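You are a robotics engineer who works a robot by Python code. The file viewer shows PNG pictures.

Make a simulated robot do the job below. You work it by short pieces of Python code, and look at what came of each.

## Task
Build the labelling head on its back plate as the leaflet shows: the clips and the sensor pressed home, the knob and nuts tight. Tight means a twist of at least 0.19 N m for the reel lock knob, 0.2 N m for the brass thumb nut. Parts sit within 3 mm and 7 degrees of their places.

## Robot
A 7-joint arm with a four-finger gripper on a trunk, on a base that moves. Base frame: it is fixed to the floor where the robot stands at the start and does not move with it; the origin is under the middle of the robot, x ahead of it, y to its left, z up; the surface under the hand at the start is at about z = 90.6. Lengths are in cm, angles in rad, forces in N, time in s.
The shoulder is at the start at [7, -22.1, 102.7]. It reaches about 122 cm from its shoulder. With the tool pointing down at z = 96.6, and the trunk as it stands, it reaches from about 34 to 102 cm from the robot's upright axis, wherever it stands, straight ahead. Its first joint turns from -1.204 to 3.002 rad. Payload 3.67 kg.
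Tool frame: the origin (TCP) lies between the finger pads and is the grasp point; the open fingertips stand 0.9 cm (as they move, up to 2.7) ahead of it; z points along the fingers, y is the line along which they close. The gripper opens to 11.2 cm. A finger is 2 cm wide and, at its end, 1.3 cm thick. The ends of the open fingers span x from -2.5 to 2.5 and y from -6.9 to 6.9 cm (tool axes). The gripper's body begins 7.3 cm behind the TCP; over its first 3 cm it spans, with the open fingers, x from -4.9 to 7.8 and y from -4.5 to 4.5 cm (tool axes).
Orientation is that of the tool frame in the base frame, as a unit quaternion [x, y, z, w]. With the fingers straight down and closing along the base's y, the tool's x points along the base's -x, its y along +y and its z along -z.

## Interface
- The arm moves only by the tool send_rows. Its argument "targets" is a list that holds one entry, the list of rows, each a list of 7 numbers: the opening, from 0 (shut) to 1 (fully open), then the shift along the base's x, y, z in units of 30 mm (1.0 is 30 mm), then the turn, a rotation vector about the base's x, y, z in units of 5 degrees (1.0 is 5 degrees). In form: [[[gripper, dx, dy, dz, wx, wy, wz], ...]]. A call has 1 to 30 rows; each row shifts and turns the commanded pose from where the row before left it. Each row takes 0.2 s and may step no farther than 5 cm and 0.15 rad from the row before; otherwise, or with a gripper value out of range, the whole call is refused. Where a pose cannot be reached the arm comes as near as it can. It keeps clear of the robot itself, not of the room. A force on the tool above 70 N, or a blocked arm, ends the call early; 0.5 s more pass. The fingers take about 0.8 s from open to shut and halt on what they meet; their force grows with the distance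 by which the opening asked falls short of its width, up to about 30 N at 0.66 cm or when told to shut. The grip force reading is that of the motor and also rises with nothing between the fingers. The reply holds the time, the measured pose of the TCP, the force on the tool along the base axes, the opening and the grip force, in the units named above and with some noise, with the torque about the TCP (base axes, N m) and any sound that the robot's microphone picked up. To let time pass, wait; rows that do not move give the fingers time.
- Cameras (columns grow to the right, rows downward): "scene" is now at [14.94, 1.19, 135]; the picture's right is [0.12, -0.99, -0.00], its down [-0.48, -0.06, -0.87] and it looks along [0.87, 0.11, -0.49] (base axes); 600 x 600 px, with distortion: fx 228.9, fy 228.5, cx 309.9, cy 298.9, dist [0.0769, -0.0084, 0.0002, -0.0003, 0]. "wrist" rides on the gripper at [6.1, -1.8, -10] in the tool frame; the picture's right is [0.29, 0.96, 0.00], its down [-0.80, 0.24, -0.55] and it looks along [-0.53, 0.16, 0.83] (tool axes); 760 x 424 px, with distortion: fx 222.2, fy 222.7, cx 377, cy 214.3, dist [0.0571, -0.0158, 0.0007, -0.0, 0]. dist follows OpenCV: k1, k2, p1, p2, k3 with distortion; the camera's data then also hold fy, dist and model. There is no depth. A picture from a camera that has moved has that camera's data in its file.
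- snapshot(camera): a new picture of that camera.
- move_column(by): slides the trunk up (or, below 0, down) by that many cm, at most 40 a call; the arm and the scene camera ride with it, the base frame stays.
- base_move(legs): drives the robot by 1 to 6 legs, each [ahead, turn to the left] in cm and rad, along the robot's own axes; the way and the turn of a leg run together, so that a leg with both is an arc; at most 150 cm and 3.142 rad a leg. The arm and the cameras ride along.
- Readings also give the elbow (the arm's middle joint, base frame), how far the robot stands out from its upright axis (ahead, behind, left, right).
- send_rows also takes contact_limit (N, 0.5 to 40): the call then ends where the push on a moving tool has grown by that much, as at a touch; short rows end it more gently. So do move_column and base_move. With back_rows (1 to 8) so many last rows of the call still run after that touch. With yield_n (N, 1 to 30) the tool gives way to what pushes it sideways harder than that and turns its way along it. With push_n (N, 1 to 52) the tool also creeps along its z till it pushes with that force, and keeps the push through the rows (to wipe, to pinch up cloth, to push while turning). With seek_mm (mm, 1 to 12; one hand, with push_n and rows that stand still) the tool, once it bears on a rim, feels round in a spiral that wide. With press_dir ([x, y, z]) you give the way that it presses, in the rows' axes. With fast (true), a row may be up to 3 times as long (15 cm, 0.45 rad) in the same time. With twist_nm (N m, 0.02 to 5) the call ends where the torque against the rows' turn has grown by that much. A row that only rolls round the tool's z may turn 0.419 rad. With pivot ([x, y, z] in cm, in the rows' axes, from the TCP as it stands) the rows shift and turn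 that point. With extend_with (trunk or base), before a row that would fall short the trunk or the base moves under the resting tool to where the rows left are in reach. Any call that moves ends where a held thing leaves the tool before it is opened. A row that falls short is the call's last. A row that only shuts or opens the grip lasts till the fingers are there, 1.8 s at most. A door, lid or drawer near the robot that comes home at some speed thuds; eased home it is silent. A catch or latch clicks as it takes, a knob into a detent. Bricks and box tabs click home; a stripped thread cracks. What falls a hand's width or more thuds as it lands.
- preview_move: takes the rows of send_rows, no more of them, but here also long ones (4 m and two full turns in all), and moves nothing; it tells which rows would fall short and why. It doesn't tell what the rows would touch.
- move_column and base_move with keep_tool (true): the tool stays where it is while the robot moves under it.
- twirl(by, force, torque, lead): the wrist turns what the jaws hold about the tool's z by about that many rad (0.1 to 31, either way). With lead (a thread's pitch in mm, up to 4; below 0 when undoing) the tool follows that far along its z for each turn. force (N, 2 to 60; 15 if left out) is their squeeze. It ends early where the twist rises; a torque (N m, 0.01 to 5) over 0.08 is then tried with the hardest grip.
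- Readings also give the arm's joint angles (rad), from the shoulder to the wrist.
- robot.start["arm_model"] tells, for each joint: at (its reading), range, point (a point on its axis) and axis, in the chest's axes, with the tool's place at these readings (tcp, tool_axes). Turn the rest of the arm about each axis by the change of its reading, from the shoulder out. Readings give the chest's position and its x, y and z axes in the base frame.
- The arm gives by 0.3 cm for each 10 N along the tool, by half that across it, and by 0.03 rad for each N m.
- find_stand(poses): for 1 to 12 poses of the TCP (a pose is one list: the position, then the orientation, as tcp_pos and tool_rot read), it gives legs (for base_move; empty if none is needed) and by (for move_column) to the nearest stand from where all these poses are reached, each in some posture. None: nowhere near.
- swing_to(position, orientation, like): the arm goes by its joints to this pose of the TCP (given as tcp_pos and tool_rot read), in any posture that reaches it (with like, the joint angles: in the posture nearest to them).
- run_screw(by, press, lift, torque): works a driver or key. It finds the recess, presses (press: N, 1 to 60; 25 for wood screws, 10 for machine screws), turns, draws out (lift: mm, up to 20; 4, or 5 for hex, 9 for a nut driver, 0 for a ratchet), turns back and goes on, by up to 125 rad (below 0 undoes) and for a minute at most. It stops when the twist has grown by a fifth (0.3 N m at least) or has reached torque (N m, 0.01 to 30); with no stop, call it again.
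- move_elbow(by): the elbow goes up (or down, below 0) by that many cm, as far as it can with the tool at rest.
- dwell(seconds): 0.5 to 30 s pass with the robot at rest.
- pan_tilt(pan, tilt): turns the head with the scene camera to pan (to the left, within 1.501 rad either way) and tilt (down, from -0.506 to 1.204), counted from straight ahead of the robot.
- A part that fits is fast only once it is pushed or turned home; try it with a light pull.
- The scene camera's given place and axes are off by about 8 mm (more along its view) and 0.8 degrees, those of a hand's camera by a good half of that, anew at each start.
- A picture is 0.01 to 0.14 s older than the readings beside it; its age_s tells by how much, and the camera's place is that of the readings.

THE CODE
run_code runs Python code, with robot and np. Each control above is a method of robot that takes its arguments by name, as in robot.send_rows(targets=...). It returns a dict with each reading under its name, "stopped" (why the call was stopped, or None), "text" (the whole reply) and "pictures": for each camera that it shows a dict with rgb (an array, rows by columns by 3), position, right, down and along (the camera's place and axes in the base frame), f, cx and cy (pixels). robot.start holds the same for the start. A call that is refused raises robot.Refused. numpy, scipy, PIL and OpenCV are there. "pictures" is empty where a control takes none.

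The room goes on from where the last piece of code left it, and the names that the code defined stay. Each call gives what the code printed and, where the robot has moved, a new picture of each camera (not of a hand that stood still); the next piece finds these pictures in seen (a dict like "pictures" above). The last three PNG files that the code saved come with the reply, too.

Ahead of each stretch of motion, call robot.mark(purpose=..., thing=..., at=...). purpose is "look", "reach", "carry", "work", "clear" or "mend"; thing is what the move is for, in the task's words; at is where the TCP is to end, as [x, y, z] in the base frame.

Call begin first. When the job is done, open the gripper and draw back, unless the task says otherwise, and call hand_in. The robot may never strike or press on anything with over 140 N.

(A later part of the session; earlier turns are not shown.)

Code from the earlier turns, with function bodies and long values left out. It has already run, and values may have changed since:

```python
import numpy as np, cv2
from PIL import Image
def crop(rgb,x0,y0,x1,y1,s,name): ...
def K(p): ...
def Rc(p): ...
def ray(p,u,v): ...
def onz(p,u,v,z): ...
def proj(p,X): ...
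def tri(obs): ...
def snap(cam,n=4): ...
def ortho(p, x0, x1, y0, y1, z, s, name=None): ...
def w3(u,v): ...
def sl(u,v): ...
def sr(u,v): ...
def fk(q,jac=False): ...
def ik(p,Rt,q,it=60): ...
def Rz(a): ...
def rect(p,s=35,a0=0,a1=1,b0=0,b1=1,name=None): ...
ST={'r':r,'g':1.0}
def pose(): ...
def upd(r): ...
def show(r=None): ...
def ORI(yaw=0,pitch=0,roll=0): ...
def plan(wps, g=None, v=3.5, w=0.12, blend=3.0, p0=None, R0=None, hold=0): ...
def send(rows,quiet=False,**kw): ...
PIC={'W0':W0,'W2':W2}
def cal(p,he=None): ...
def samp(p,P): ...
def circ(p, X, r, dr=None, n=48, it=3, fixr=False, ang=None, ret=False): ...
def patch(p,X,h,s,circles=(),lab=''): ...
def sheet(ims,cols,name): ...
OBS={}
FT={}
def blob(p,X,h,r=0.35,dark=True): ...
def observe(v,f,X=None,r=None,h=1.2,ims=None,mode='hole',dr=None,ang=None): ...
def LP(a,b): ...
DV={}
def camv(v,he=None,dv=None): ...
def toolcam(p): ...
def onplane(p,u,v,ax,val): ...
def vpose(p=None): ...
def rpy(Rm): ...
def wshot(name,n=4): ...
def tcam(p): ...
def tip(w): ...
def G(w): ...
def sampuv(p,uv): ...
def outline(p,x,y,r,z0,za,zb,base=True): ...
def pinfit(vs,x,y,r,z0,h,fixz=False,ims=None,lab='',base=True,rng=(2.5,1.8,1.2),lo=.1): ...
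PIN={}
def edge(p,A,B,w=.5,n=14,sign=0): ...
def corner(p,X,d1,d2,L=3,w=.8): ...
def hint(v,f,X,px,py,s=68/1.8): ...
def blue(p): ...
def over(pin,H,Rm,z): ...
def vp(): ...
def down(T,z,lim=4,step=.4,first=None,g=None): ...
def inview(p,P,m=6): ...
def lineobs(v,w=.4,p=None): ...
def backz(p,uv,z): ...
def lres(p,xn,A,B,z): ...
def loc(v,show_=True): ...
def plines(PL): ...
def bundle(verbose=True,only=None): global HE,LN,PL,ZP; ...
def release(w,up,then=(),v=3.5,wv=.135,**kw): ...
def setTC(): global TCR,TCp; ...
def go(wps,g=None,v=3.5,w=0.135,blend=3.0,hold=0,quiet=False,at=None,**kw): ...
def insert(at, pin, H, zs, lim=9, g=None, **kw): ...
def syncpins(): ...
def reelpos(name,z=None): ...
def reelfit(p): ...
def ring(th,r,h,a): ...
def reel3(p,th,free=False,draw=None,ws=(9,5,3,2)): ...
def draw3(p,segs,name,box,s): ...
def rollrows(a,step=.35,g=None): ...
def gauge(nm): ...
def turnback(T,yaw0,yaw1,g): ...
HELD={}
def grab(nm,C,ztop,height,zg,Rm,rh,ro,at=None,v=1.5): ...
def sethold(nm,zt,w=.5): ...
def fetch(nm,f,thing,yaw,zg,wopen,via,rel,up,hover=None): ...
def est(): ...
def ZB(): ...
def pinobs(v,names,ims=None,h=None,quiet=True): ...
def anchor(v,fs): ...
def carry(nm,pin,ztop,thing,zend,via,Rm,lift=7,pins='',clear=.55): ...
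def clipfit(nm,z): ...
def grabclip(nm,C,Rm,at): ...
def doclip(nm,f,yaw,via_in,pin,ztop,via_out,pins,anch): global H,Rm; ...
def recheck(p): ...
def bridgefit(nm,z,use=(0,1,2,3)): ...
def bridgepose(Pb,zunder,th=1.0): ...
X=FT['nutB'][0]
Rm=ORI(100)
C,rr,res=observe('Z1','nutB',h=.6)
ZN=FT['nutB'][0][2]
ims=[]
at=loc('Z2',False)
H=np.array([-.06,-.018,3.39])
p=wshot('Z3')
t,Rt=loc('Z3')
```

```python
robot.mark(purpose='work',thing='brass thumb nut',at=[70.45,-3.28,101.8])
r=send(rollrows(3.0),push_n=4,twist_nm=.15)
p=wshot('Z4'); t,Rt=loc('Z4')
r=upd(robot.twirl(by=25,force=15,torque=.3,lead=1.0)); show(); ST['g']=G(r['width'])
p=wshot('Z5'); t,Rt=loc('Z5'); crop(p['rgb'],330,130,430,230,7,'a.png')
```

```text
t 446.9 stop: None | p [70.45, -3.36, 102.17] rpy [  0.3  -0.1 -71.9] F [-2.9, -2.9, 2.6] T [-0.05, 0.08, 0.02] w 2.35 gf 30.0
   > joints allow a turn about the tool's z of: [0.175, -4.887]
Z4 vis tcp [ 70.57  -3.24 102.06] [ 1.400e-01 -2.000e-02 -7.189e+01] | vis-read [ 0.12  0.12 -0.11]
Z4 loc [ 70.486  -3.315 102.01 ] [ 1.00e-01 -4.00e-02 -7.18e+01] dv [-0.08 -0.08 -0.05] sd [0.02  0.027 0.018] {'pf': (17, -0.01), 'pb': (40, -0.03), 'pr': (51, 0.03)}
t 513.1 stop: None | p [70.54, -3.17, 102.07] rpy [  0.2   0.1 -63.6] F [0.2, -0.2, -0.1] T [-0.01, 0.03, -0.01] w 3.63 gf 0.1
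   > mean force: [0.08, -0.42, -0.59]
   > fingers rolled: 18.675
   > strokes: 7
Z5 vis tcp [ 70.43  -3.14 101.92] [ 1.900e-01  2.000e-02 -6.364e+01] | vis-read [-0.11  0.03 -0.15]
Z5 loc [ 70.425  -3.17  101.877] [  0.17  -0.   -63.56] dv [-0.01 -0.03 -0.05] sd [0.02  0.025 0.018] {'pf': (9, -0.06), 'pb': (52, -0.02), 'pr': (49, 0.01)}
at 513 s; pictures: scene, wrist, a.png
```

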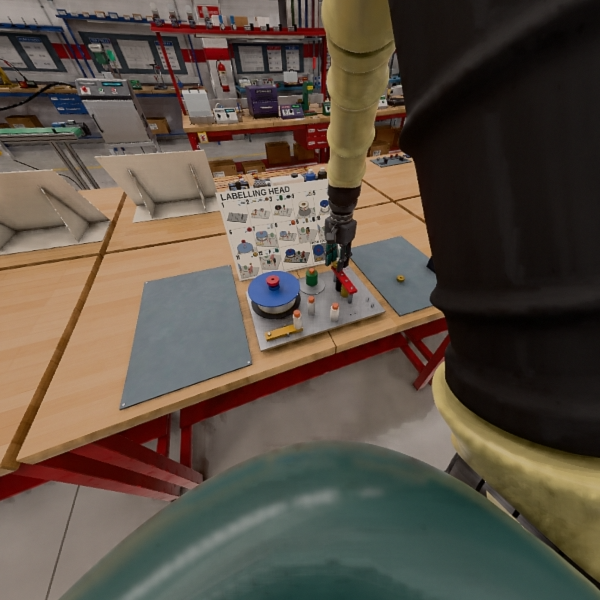

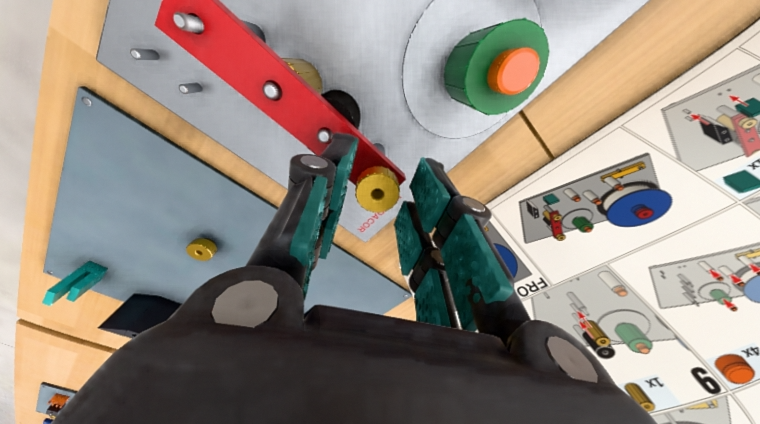

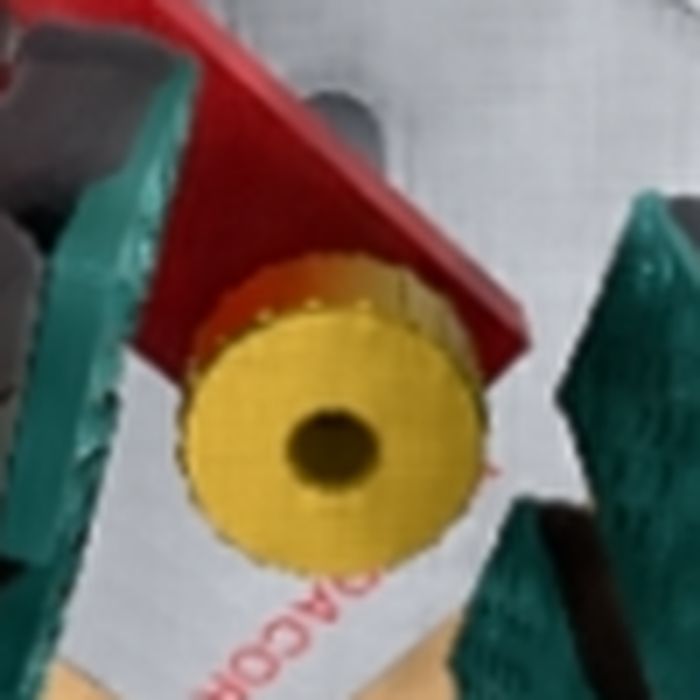

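```python
def nuttop(nm,f):
    q=camv(nm); P_=FT[f][0]; c=circ(q,[P_[0],P_[1],100.3],.39,dr=.15); o,d=ray(q,*proj(q,c[0])[0]); s=((P_[:2]-o[:2])@d[:2])/(d[:2]@d[:2]); print(nm,'nut top',(o+d*s).round(3))
for v in('Z3','Z4','Z5'): nuttop(v,'t_postB')
r=upd(robot.twirl(by=12,force=15,torque=.3,lead=1.0)); show(); ST['g']=G(r['width'])
p=wshot('Z6'); t,Rt=loc('Z6'); nuttop('Z6','t_postB')
```

```text
Z3 nut top [ 70.448  -3.289 100.671]
Z4 nut top [ 70.456  -3.288 100.626]
Z5 nut top [ 70.447  -3.3   100.288]
t 542.8 stop: the twist at the wrist rose to the torque asked for | p [70.54, -3.22, 102.03] rpy [ 0.6 -0.1 45.3] F [0.0, 0.1, -0.5] T [0.03, 0.02, -0.02] w 3.53 gf 0.0
   > mean force: [-0.18, 0.27, 0.4]
   > fingers rolled: 4.189
   > strokes: 4
   > stopped: the twist at the wrist rose to the torque asked for
Z6 vis tcp [ 70.38  -3.29 101.9 ] [ 0.45 -0.16 45.23] | vis-read [-0.16 -0.07 -0.13]
Z6 loc [ 70.395  -3.363 101.807] [ 0.45 -0.19 45.29] dv [ 0.02 -0.07 -0.09] sd [0.022 0.014 0.019] {'pf': (49, 0.05), 'pb': (64, -0.02), 'pr': (25, 0.03)}
Z6 nut top [ 70.467  -3.273 100.148]
at 543 s; pictures: scene, wrist
```

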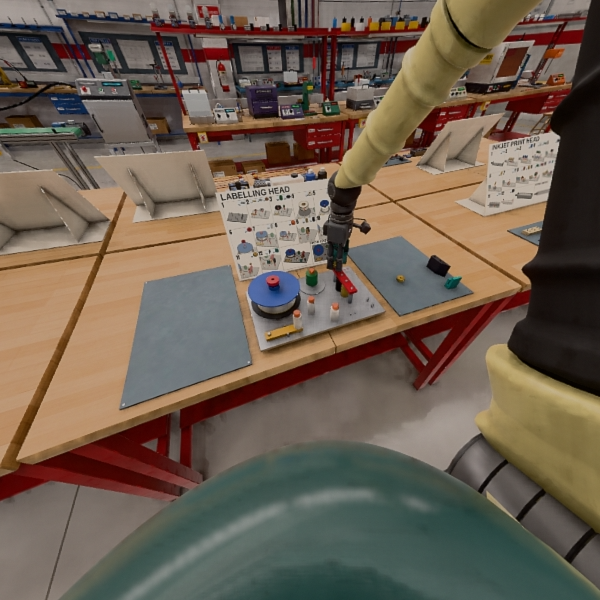

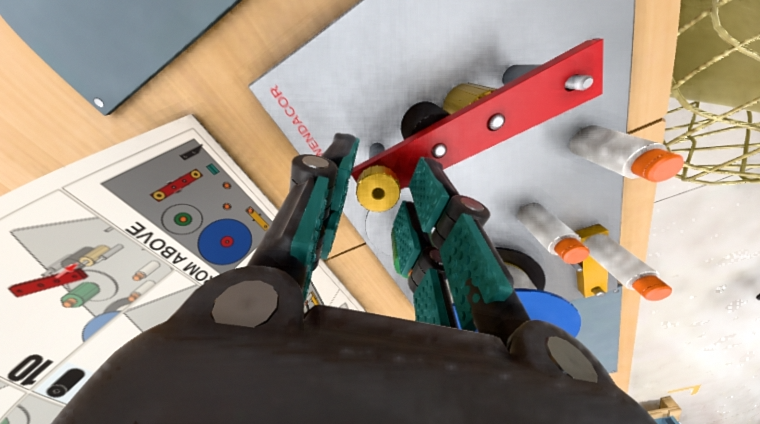

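```python
robot.mark(purpose='clear',thing='brass thumb nut',at=[70.45,-3.3,105.5])
t,Rt=est(); X=FT['nutA'][0]; Rm=ORI(100)
robot.mark(purpose='reach',thing='brass thumb nut',at=[float(X[0]),float(X[1]),93.8])
go([(t+[0,0,3.5],Rt),([66,-18,105],ORI(80)),([X[0],X[1],99.5],Rm),([X[0],X[1],96.8],Rm)],g=G(3.9),blend=1.7)
p=wshot('T1'); C,rr,res=observe('T1','nutA',h=.6); print(C,rr,res,circ(p,C,1.3)); assert np.linalg.norm(C[:2]-X[:2])<.4
grab('T1',C,ZN,1.79,93.8,Rm,.39,1.28); sethold('T1g',HELD['zt'])
at=carry('T2',FT['t_postF'][0],99.31,'brass thumb nut',98.42,[[60.5,-12,101.3]],Rm,lift=7,pins='peA peB')
```

```text
t 546.1 stop: None | p [63.56, -25.79, 96.76] rpy [1.000e-01 1.000e-01 1.001e+02] F [0.3, -0.9, -0.4] T [0.03, -0.01, 0.03] w 3.92 gf 0.1
   > joints allow a turn about the tool's z of: [6.283, -1.571]
T1 vis tcp [ 63.57 -25.85  96.8 ] [4.0000e-02 1.1000e-01 1.0003e+02] | vis-read [ 0.01 -0.06  0.04]
[ 63.46780028 -25.7714649   92.26543417] 0.39795353386078675 0.005303515424834426 (array([ 63.47677275, -25.78370446,  92.26543417]), np.float64(1.2677147437620762), np.float64(0.009491735932520617))
t 548.8 stop: None | p [63.41, -25.72, 93.99] rpy [1.000e-01 1.000e-01 1.001e+02] F [0.3, -0.3, 0.8] T [-0.01, 0.0, -0.02] w 2.31 gf 29.8
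   > mean force: [0.34, 0.04, 0.82]
   > joints allow a turn about the tool's z of: [6.283, -1.571]
T1g vis tcp [ 63.53 -25.92  93.87] [2.000e-02 1.000e-01 9.996e+01] | vis-read [ 0.12 -0.2  -0.12]
  in hand: hole (array([-0.07709355, -0.02248093,  1.54832145]), np.float64(0.36330240290824867), np.float64(0.016421865429158522)) outer (array([-0.13925228, -0.02144992,  1.54832145]), np.float64(1.331349203691411), np.float64(0.02305070369608686))
  H [-0.08  -0.023  3.338]
  top [-0.066 -0.026  1.527] H [-0.069 -0.027  3.317]
t 551.3 stop: None | p [59.21, -3.12, 103.24] rpy [ -0.   -0.2 100.1] F [-1.0, -0.5, -0.1] T [-0.01, 0.0, -0.02] w 2.31 gf 29.9
   > joints allow a turn about the tool's z of: [3.491, -2.094]
T2 vis tcp [ 59.15  -3.27 103.12] [-2.000e-01 -2.000e-02  9.991e+01] | vis-read [-0.06 -0.15 -0.12]
T2 loc [ 59.238  -3.272 103.07 ] [-2.1000e-01 -7.0000e-02  1.0005e+02] dv [ 0.09 -0.   -0.05] sd [0.021 0.014 0.018] {'pf': (51, 0.24), 'pb': (38, -0.04), 'pr': (29, -0.01)}
  shift in hand [-0.014  0.007  0.   ] 0.371
at 551 s; pictures: scene, wrist
```

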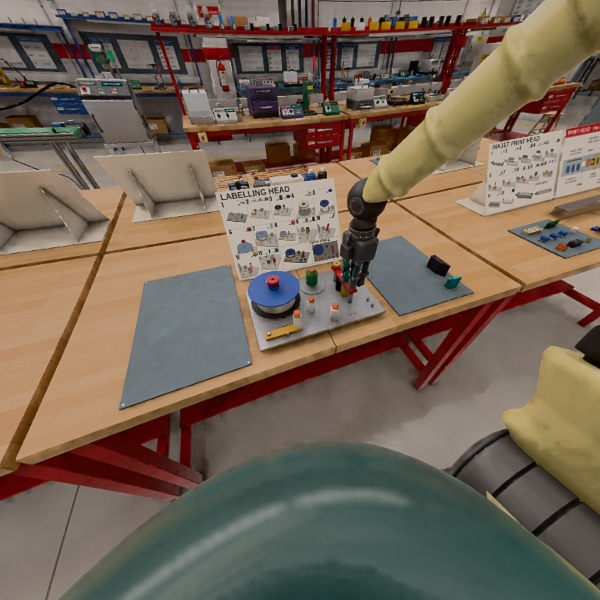

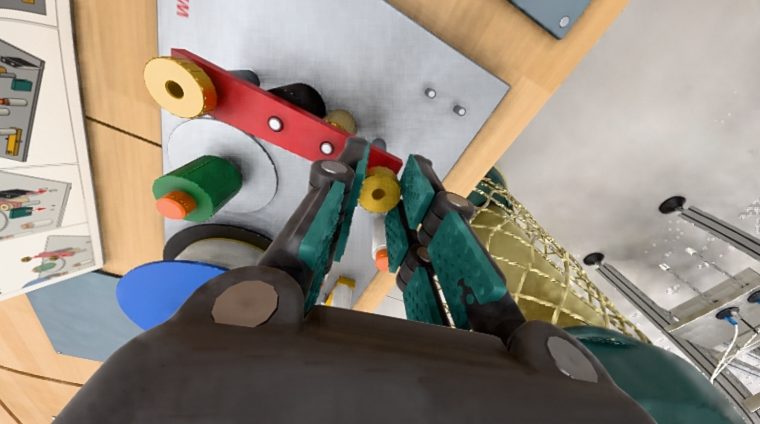

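```python
H=HELD['H']; print(at[0],H)
r=insert(at,FT['t_postF'][0],H,[(99.5,.25),(98.4,.12)],lim=5)
print(r['stopped'])
```

```text
[ 59.2377436   -3.27177431 103.07024122] [-0.06919495 -0.02653653  3.31688931]
corr [ 0.001 -0.081] under 99.75
t 554.0 stop: stopped in row 11: the force on the tool changed by as much as was asked; the commanded pose now lies on the row's line, as far along as the tool got | p [59.17, -3.2, 102.13] rpy [ 1.000e-01 -1.000e-01  1.001e+02] F [0.5, 2.3, 1.4] T [0.08, 0.04, -0.02] w 2.31 gf 29.9
   > joints allow a turn about the tool's z of: [3.665, -2.094]
   > stopped in row 11: the force on the tool changed by as much as was asked; the commanded pose now lies on the row's line, as far along as the tool got
underside now [59.22 -3.25 98.8 ]
stopped in row 11: the force on the tool changed by as much as was asked; the commanded pose now lies on the row's line, as far along as the tool got
at 554 s; pictures: scene, wrist
```

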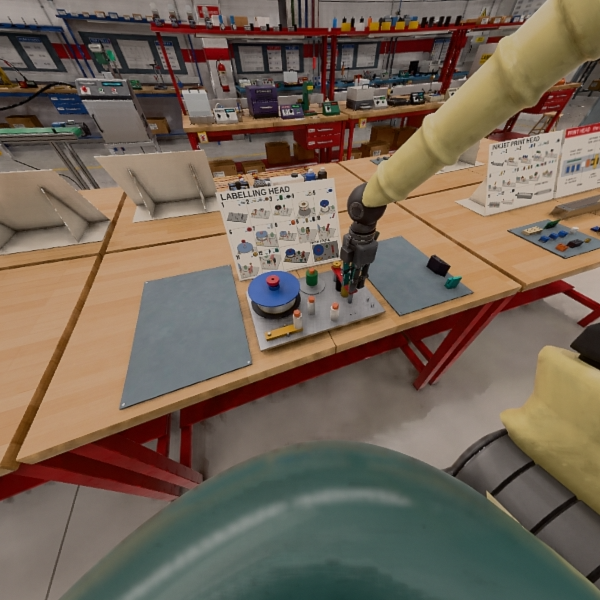

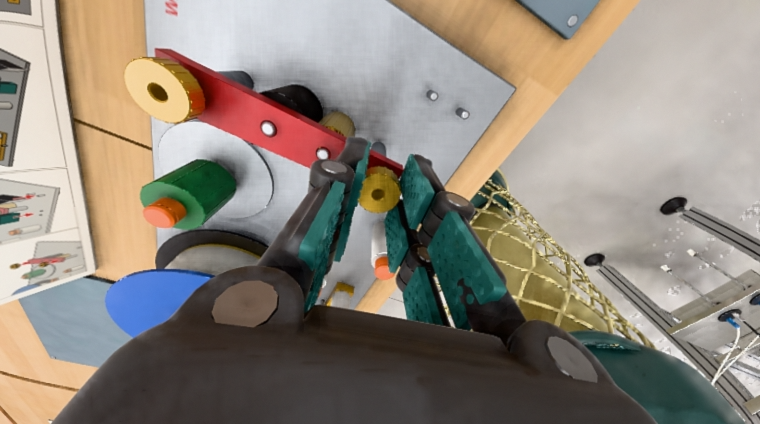

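```python
robot.mark(purpose='work',thing='brass thumb nut',at=[59.26,-3.27,101.6])
r=send(rollrows(3.0),push_n=4,twist_nm=.15)
print(r['text'][:600])
```

```text
t 556.7 stop: None | p [59.16, -3.22, 102.08] rpy [  0.3   0.  -71.8] F [0.0, 3.2, 3.2] T [-0.02, 0.02, 0.03] w 2.31 gf 30.0
   > joints allow a turn about the tool's z of: [0.524, -5.061]
clock: 556.7
tcp_pos: [59.16, -3.22, 102.08]
tool_rot: [0.586, 0.81, 0.002, 0.001]
ft_force: [0.0, 3.2, 3.2]
torque: [-0.02, 0.02, 0.03]
width: 2.31
grasp_force: 30.0
joint angles: [2.676, -0.113, -0.309, 2.194, 0.45, -0.571, 0.627]
elbow: [34.74, 12.25, 163.02]
joints allow a turn about the tool's z of: [0.524, -5.061]
trunk travel left (down, up): [-62.9, 21.1]
robot x, y, heading: [1.47, 29.43, -0.012]
stands out: [64.9, 28.0, 30.0, 39.4]
chest position: [1.49, 29.78, 118.2]
chest axes: [[1.0, -0.0075, 0.0], [0.0075, 1.0, -0.0001], [0.0, 0.0001, 1.0]]
head pan, tilt: [-0.351, 0.799]
at 557 s; pictures: scene, wrist
```

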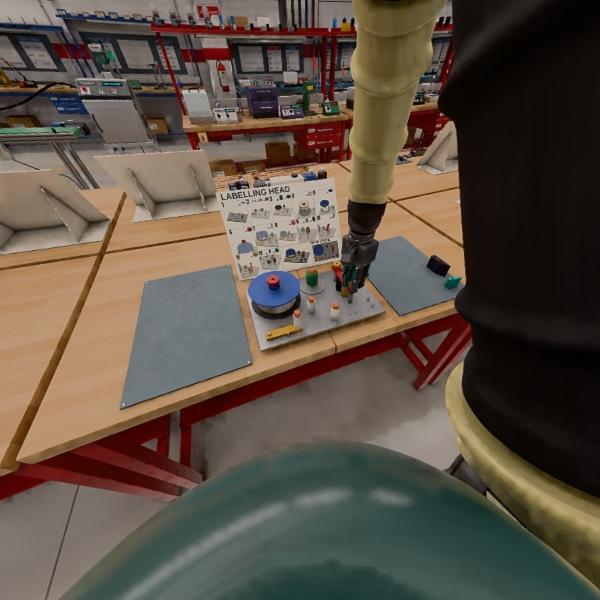

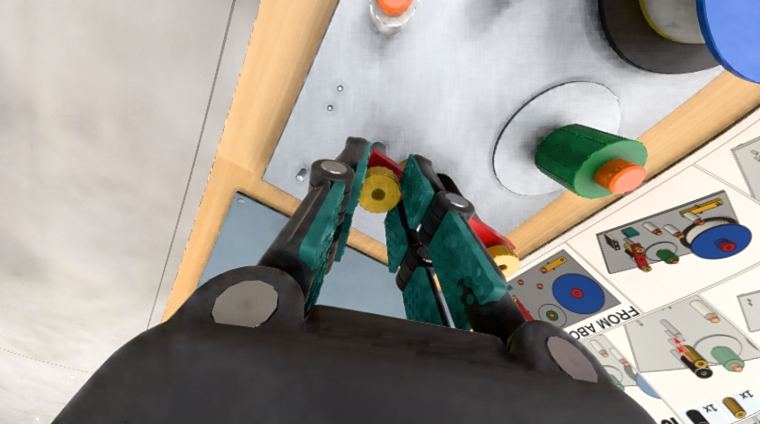

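```python
p=wshot('V1'); loc('V1')
r=upd(robot.twirl(by=25,force=15,torque=.3,lead=1.0)); show(); ST['g']=G(r['width']); print(r['text'][-600:])
```

```text
V1 vis tcp [ 59.16  -3.12 101.97] [  0.24   0.13 -71.79] | vis-read [-0.    0.1  -0.11]
V1 loc [ 59.224  -3.298 101.986] [ 1.800e-01  2.000e-02 -7.162e+01] dv [ 0.07 -0.18  0.01] sd [0.017 0.03  0.024] {'pf': (40, -0.1), 'pb': (37, 0.13), 'pr': (23, 0.03)}
t 618.3 stop: None | p [59.21, -3.18, 101.88] rpy [  0.9  -0.1 -83.9] F [0.2, 0.1, -0.3] T [-0.02, -0.03, 0.01] w 3.53 gf 0.1
   > mean force: [-0.18, -0.39, -0.2]
   > fingers rolled: 19.024
   > strokes: 7
618.3
tcp_pos: [59.21, -3.18, 101.88]
tool_rot: [0.669, 0.744, 0.005, 0.006]
ft_force: [0.2, 0.1, -0.3]
mean force: [-0.18, -0.39, -0.2]
torque: [-0.02, -0.03, 0.01]
width: 3.53
grasp_force: 0.1
joint angles: [2.663, -0.154, -0.335, 2.203, 0.55, -0.572, 0.75]
elbow: [35.2, 14.15, 162.26]
trunk travel left (down, up): [-62.9, 21.1]
robot x, y, heading: [1.47, 29.43, -0.012]
stands out: [64.6, 28.0, 30.0, 39.5]
chest position: [1.52, 29.73, 118.2]
chest axes: [[1.0, -0.0072, -0.0002], [0.0072, 1.0, 0.0004], [0.0002, -0.0004, 1.0]]
head pan, tilt: [-0.351, 0.799]
fingers rolled: 19.024
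strokes: 7
at 618 s; pictures: scene, wrist
```

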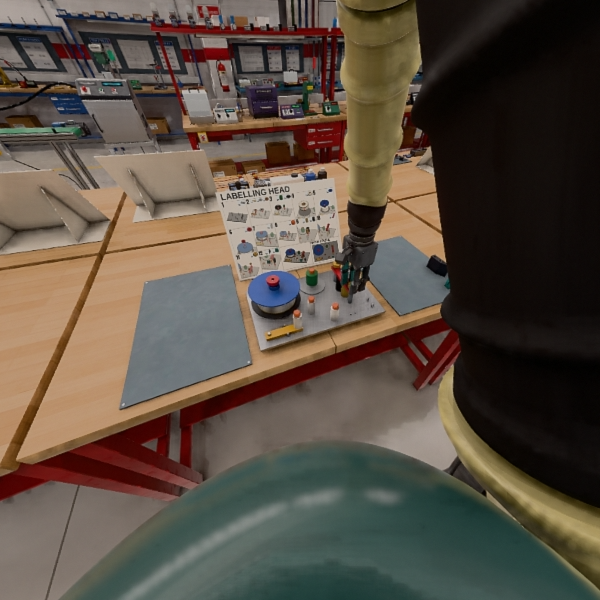

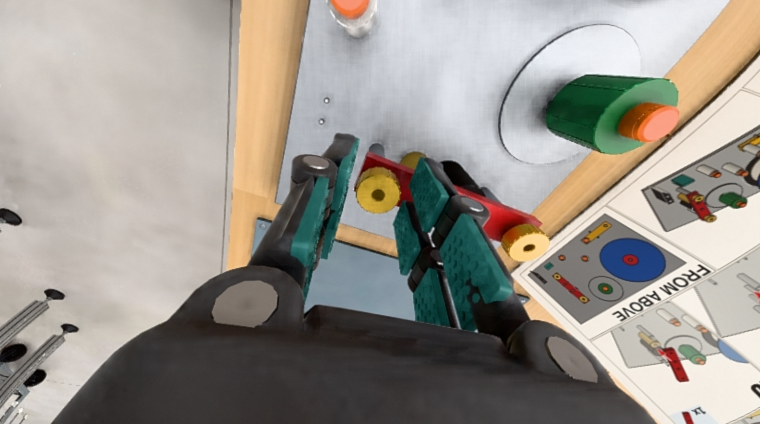

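```python
p=wshot('V2'); loc('V2'); nuttop('V2','t_postF')
r=upd(robot.twirl(by=12,force=15,torque=.3,lead=1.0)); show(); ST['g']=G(r['width']); print(r['text'][-300:])
p=wshot('V3'); loc('V3'); nuttop('V3','t_postF')
```

```text
V2 vis tcp [ 59.24  -3.17 101.76] [  0.93  -0.13 -84.01] | vis-read [ 0.03  0.01 -0.12]
V2 loc [ 59.199  -3.177 101.755] [  0.91  -0.17 -83.93] dv [-0.04 -0.01 -0.01] sd [0.018 0.028 0.021] {'pf': (42, 0.0), 'pb': (35, 0.08), 'pr': (18, 0.04)}
V2 nut top [ 59.231  -3.29  100.284]
t 648.0 stop: it turns too hard, or the strokes slip, at about 0.27 N m | p [59.26, -3.28, 101.84] rpy [-0.7 -0.1 55. ] F [-0.2, 0.1, 0.3] T [-0.02, -0.03, 0.0] w 3.56 gf 0.1
   > mean force: [-0.41, -0.24, 0.05]
   > fingers rolled: 3.648
   > strokes: 4
   > stopped: it turns too hard, or the strokes slip, at about 0.27 N m
, -0.012]
stands out: [64.1, 28.0, 30.0, 45.1]
chest position: [1.51, 29.73, 118.2]
chest axes: [[1.0, -0.0073, -0.0001], [0.0073, 1.0, 0.0004], [0.0001, -0.0004, 1.0]]
head pan, tilt: [-0.351, 0.799]
fingers rolled: 3.648
strokes: 4
stopped: it turns too hard, or the strokes slip, at about 0.27 N m
V3 vis tcp [ 59.14  -3.29 101.62] [-0.81 -0.29 55.05] | vis-read [-0.12 -0.01 -0.22]
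V3 loc [ 59.202  -3.348 101.647] [-0.82 -0.3  55.06] dv [ 0.06 -0.06  0.02] sd [0.019 0.015 0.02 ] {'pf': (41, 0.05), 'pb': (28, 0.04), 'pr': (56, -0.01)}
V3 nut top [ 59.26   -3.273 100.188]
at 648 s; pictures: scene, wrist
```

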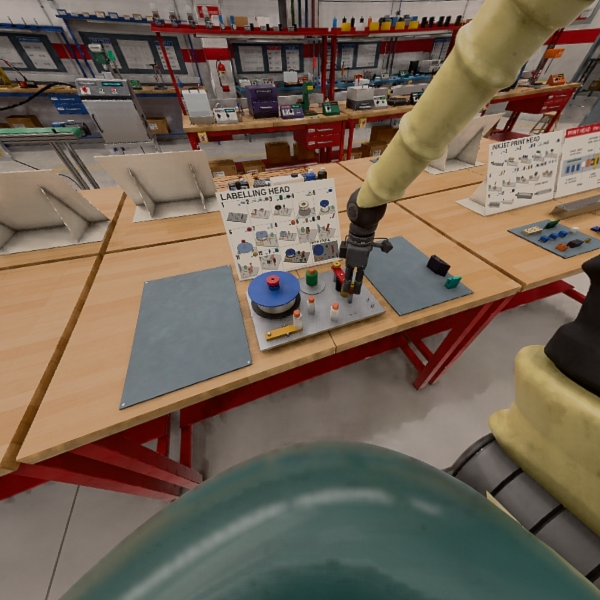

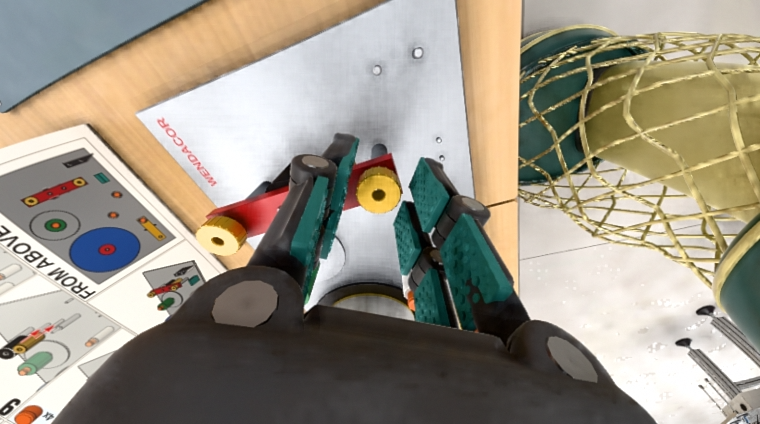

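```python
for k in [k for k in OBS if k[0] in('V1','V2','V3')]: print('del',k); del OBS[k]
for v in('V1','V2','V3'): loc(v)
print([k for k in DV])
```

```text
del ('V1', 'blk')
del ('V1', 'pe1')
del ('V1', 'pe2')
del ('V1', 'b_peA')
del ('V1', 'b_peB')
del ('V1', 'b_postF')
del ('V2', 't_postF')
del ('V3', 't_postF')
del ('V3', 't_postB')
V1 loc [ 59.224  -3.299 101.985] [ 1.800e-01  2.000e-02 -7.163e+01] dv [ 0.07 -0.18  0.01] sd [0.017 0.03  0.024] {'pf': (40, -0.1), 'pb': (37, 0.13), 'pr': (23, 0.02)}
V2 loc [ 59.2    -3.176 101.756] [  0.91  -0.17 -83.93] dv [-0.04 -0.   -0.01] sd [0.018 0.028 0.021] {'pf': (42, 0.01), 'pb': (35, 0.07), 'pr': (18, 0.04)}
V3 loc [ 59.202  -3.348 101.647] [-0.82 -0.3  55.06] dv [ 0.06 -0.06  0.02] sd [0.019 0.015 0.02 ] {'pf': (41, 0.04), 'pb': (28, 0.04), 'pr': (56, -0.01)}
['LA', 'LB', 'R2', 'W0', 'W2', 'Y1', 'Y2', 'P1', 'P2', 'P3', 'P4', 'P5', 'R1', 'A1', 'A4', 'A5', 'A2', 'G1', 'G3', 'G4', 'C3', 'C4', 'B3', 'B4', 'E1', 'F3', 'F4', 'K3', 'K4', 'K5', 'K8', 'H1', 'H1g', 'H2', 'H3', 'H4', 'B1', 'C1', 'F1', 'K1', 'I1', 'I1g', 'I2', 'J1', 'J1g', 'J2', 'J3', 'M1', 'M1g', 'M2', 'M3', 'M4', 'N1', 'N1g', 'I3', 'N2', 'N3', 'O1', 'O1g', 'O1h', 'O3', 'Q1', 'Q1g', 'Q1h', 'Q3', 'U1', 'U1g', 'U2', 'V1g', 'X1', 'X2', 'X3', 'Z2', 'Z3', 'Z4', 'Z5', 'Z6', 'T2', 'V1', 'V2', 'V3']
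at 648 s; pictures: none, as the robot has not moved
```

```python
a=rect(cal(PIC['LB']),35); Image.fromarray(a).save('l1.png')
b=rect(cal(PIC['LA']),35); Image.fromarray(b).save('l2.png'); print(a.shape)
ims=[rect(camv(v),28,0.4,1,0.6,1) for v in('Z2','Z3','Z6','V1','V2','V3')]
sheet(ims,2,'l3.png')
```

```text
(1045, 1444, 3)
at 648 s; pictures: l1.png, l2.png, l3.png
```

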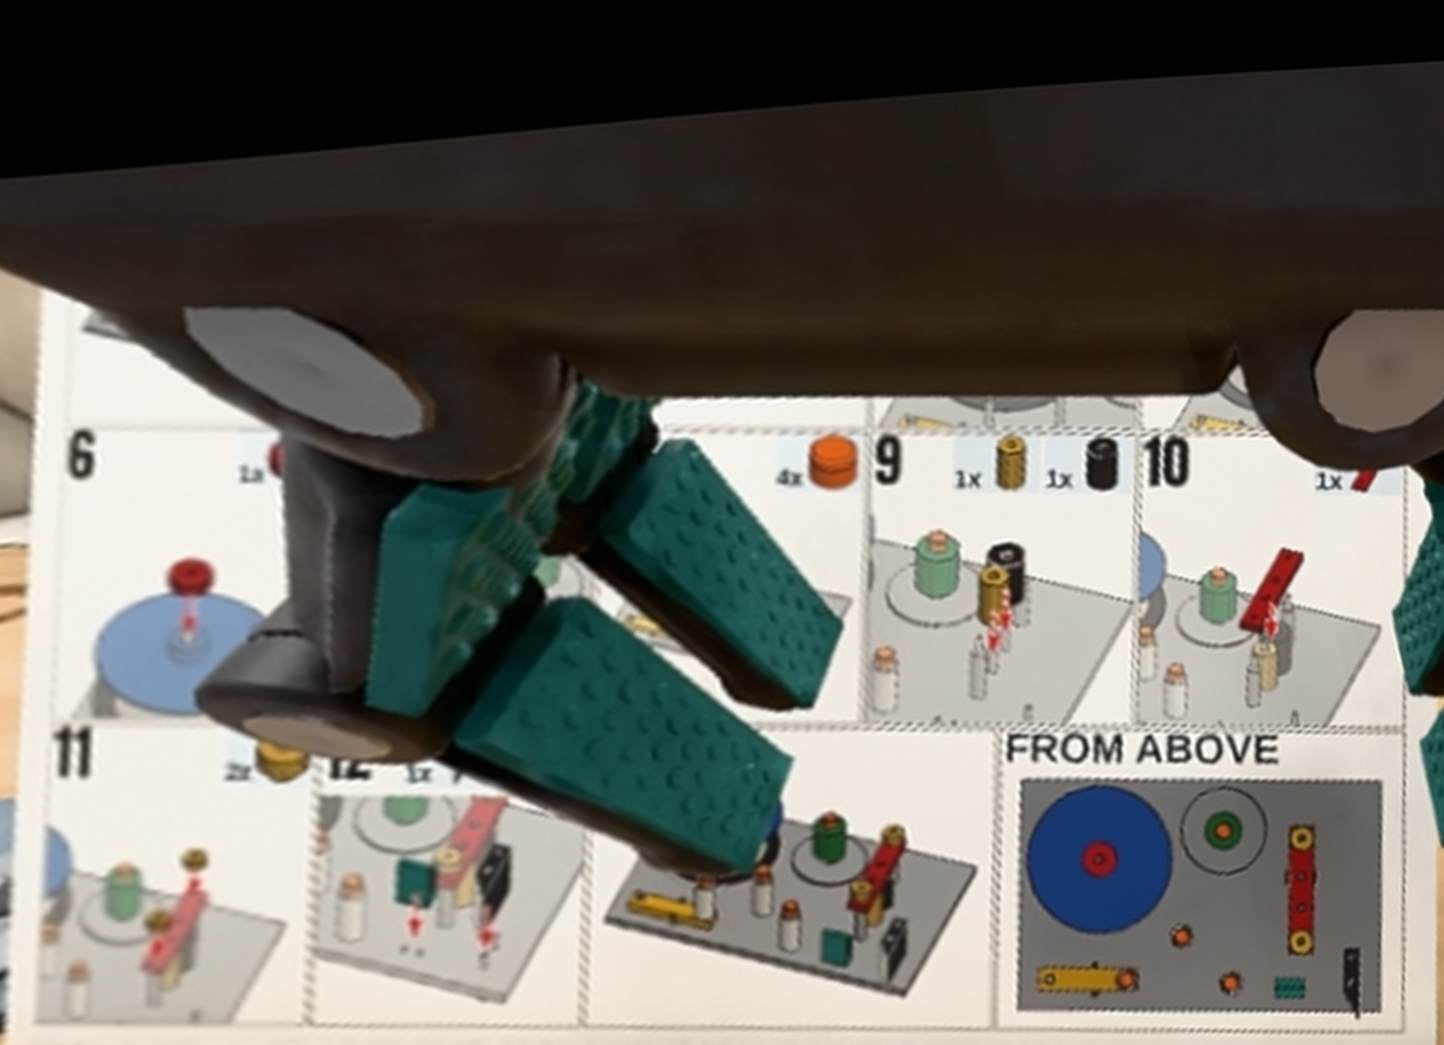

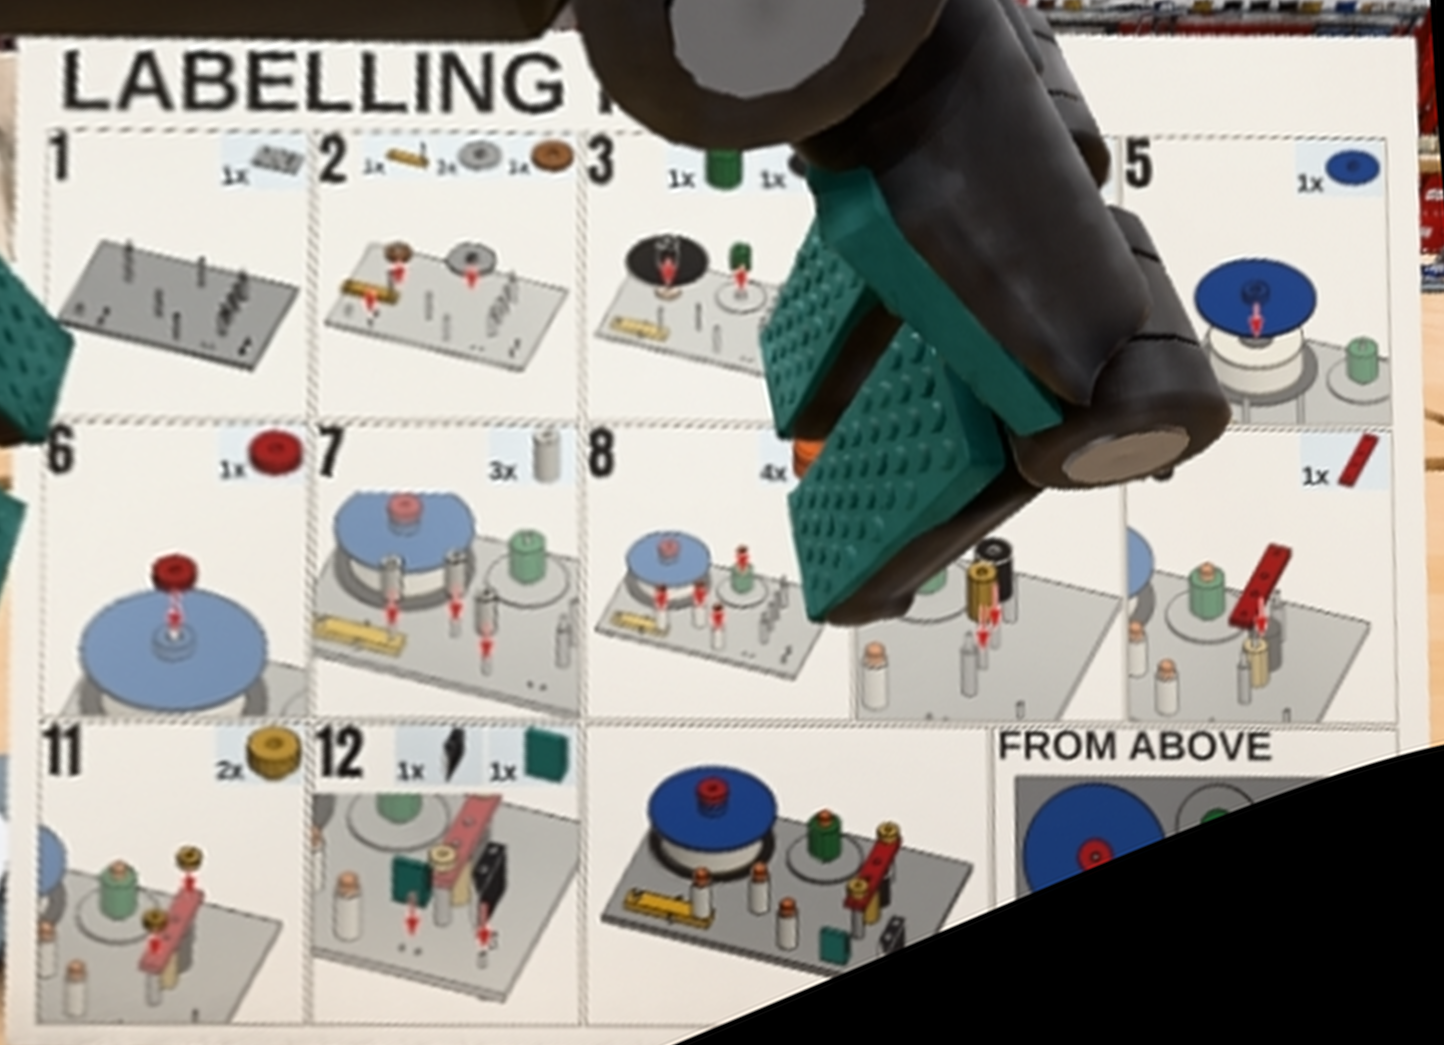

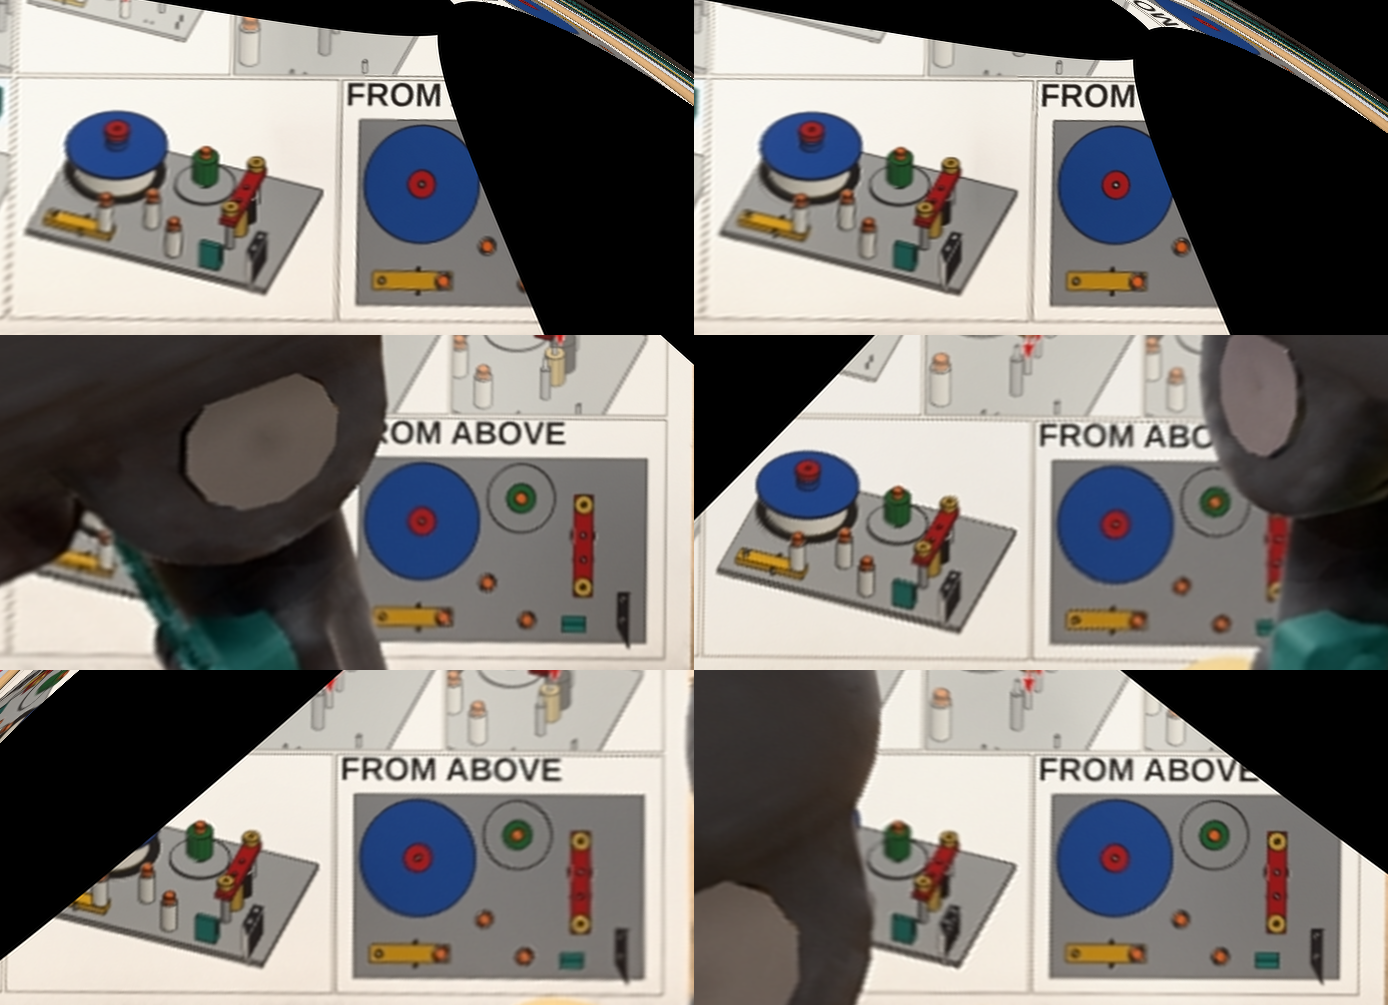

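```python
def PV(v): return camv(v) if v in DV else cal(PIC[v])
ims=[rect(PV(v),120,0.555,0.64,0.85,0.965) for v in('LB','Z2','Z3','V1','V2','V3')]
sheet(ims,3,'l1.png')
ims=[rect(PV(v),110,0.865,0.965,0.885,0.985) for v in('LB','Z6','V2','V3')]+[rect(PV(v),100,0.26,0.37,0.8,0.93) for v in('LB','LA')]
sheet(ims,3,'l2.png')
# part on mat
S=np.array([54.8,-40.2,93.0]); ims=[]
for v in PIC:
    try:
        q=PV(v); 
        if not inview(q,np.array([S]),30).all(): continue
        d=np.linalg.norm(q['position']-S)
        if d<32:
            u=proj(q,S)[0]; h=int(4.5*222/d); x,y=int(u[0]),int(u[1])
            c=q['rgb'][max(y-h,0):y+h,max(x-h,0):x+h]; c=np.ascontiguousarray(cv2.resize(c,(230,230),interpolation=cv2.INTER_CUBIC)); cv2.putText(c,'%s %.0f'%(v,d),(2,14),0,.5,(255,0,255),1); ims.append(c); print(v,q['position'].round(1),round(d,1))
    except Exception as e: print(v,e)
sheet(ims,6,'l3.png')
```

```text
R2 [ 77.7 -43.2 112.8] 30.5
R2b [ 77.7 -43.3 112.9] 30.5
H1 [ 49.8 -23.8 109.6] 23.9
J1 [ 56.2 -41.3 109.4] 16.5
J1g [ 56.  -41.  105.8] 12.9
V1g [ 49.4 -31.4 105.8] 16.4
at 648 s; pictures: l1.png, l2.png, l3.png
```

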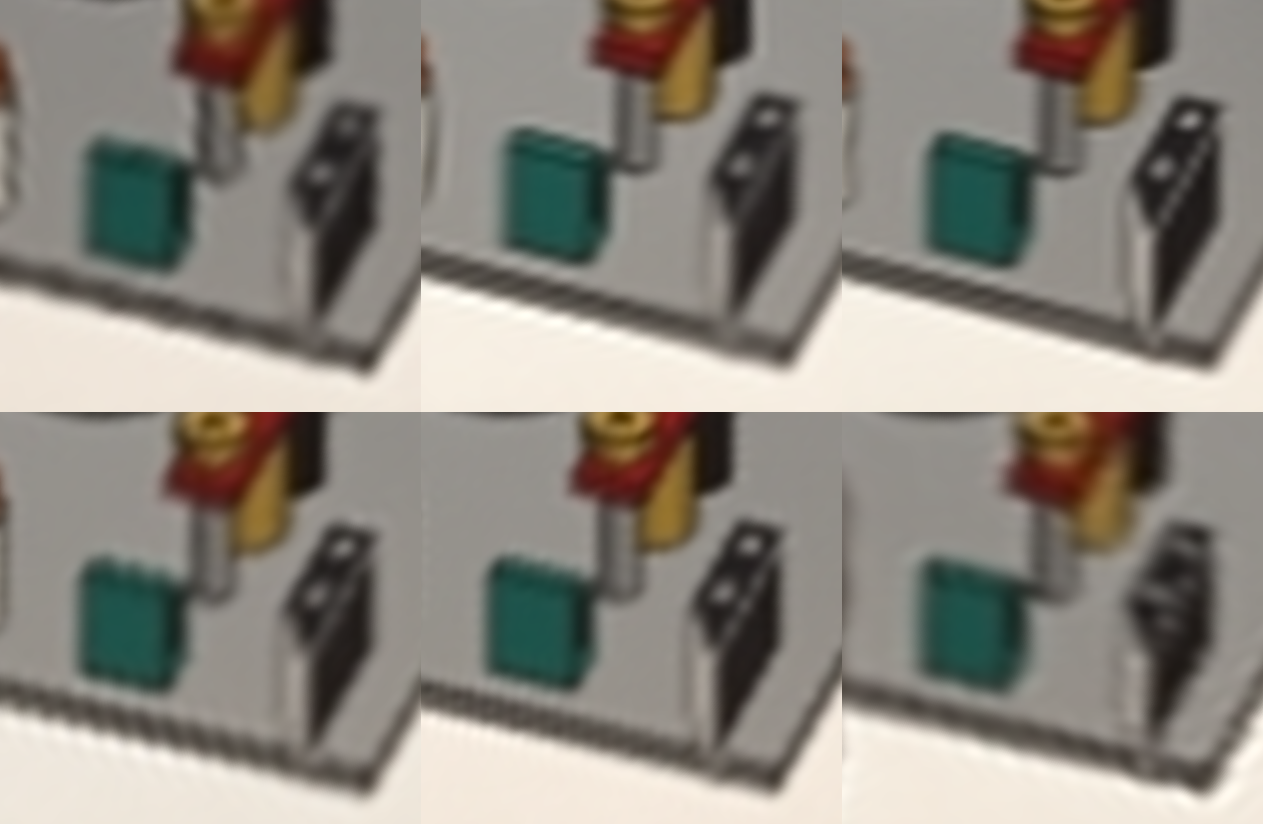

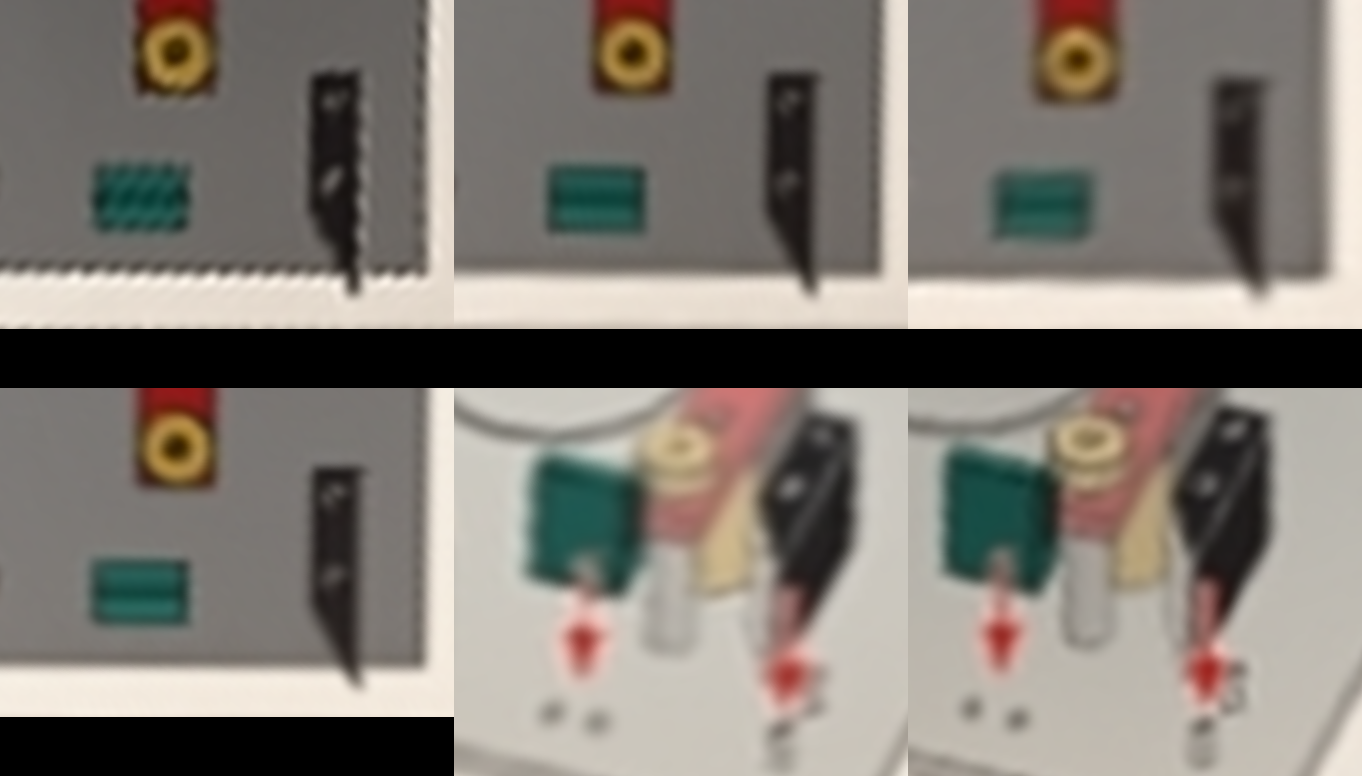

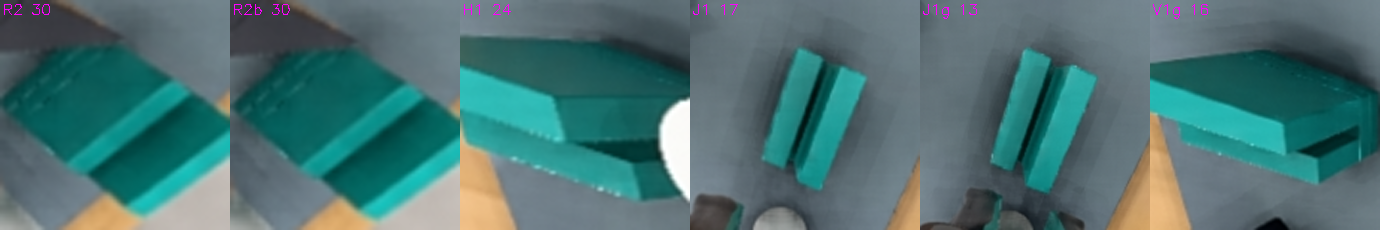

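```python
C=(FT['pe1'][0]+FT['pe2'][0])/2; d=FT['pe1'][0]-FT['pe2'][0]; yw=np.degrees(np.arctan2(d[1],d[0])); print(C,yw)
Rm=ORI(yw); t,Rt=est()
robot.mark(purpose='reach',thing='peel plate',at=[float(C[0]),float(C[1]),95.6])
g=G(3.5)
r=go([(t+[0,0,4.5],Rt,g),([C[0]-.5,C[1]+6,105],Rm,g),([C[0],C[1],102.2],Rm,g),([C[0],C[1],99.7],Rm,g)],blend=2,hold=1)
p=wshot('PP1'); ims=[]
for f in('pe1','pe2'): print(observe('PP1',f,h=.5,ims=ims))
sheet(ims,2,'a.png')
```

```text
[ 64.72113116 -41.1147525   95.51954357] 0.884087620334913
t 651.6 stop: None | p [64.77, -41.02, 99.79] rpy [0.1 0.1 1.1] F [-0.5, -0.3, 0.5] T [0.01, 0.01, 0.01] w 3.56 gf 0.1
   > joints allow a turn about the tool's z of: [4.538, -2.967]
PP1 vis tcp [ 64.64 -41.07  99.69] [0.01 0.08 1.11] | vis-read [-0.13 -0.05 -0.1 ]
(array([ 66.12260297, -41.1287186 ,  95.51650837]), np.float64(0.3434982026057525), np.float64(0.00810256770838333))
(array([ 63.31162989, -41.17455612,  95.52257877]), np.float64(0.3495189335580342), np.float64(0.005155119551560228))
at 652 s; pictures: scene, wrist, a.png
```

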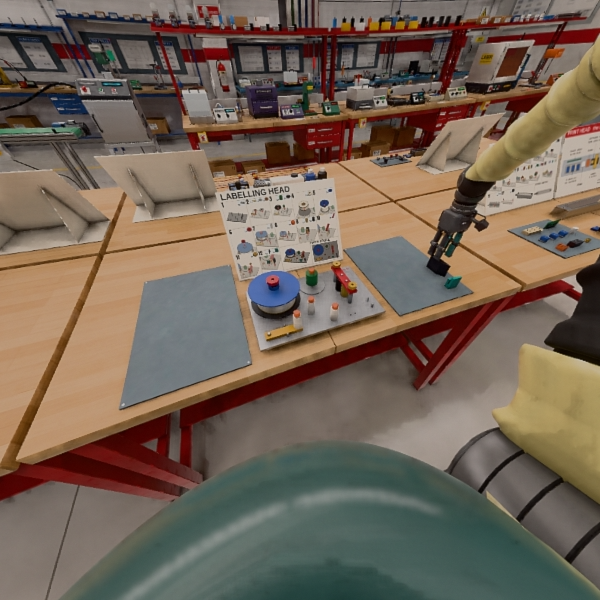

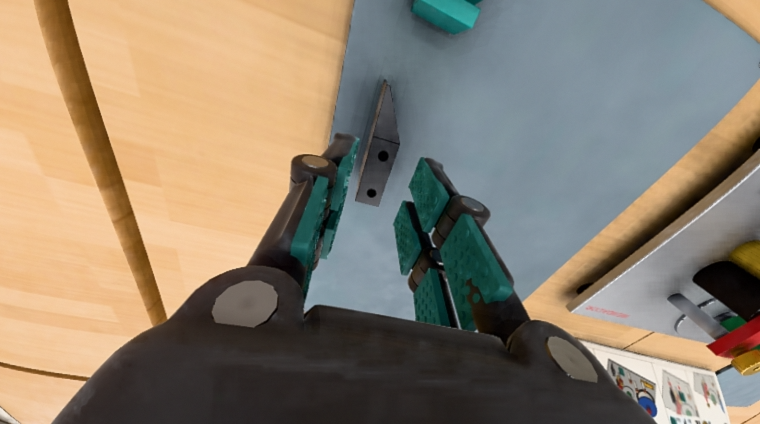

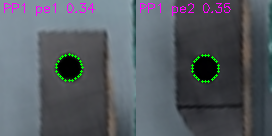

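```python
q=cal(PIC['PP1']); ortho(q,58,68,-44,-38,95.52,80,'a.png')
for y in(-40.35,-41.85,-42.05): print(y,[a.round(3) for a in edge(q,[62.7,y-.03,95.52],[66.8,y+.03,95.52],.2)])
crop(q['rgb'],330,60,450,220,6,'b.png')
```

```text
-40.35 [array([ 62.7  , -40.388,  95.52 ]), array([ 66.8 , -40.33,  95.52])]
-41.85 [array([ 62.705, -42.196,  95.52 ]), array([ 66.805, -42.136,  95.52 ])]
-42.05 [array([ 62.702, -42.195,  95.52 ]), array([ 66.802, -42.136,  95.52 ])]
at 652 s; pictures: a.png, b.png
```

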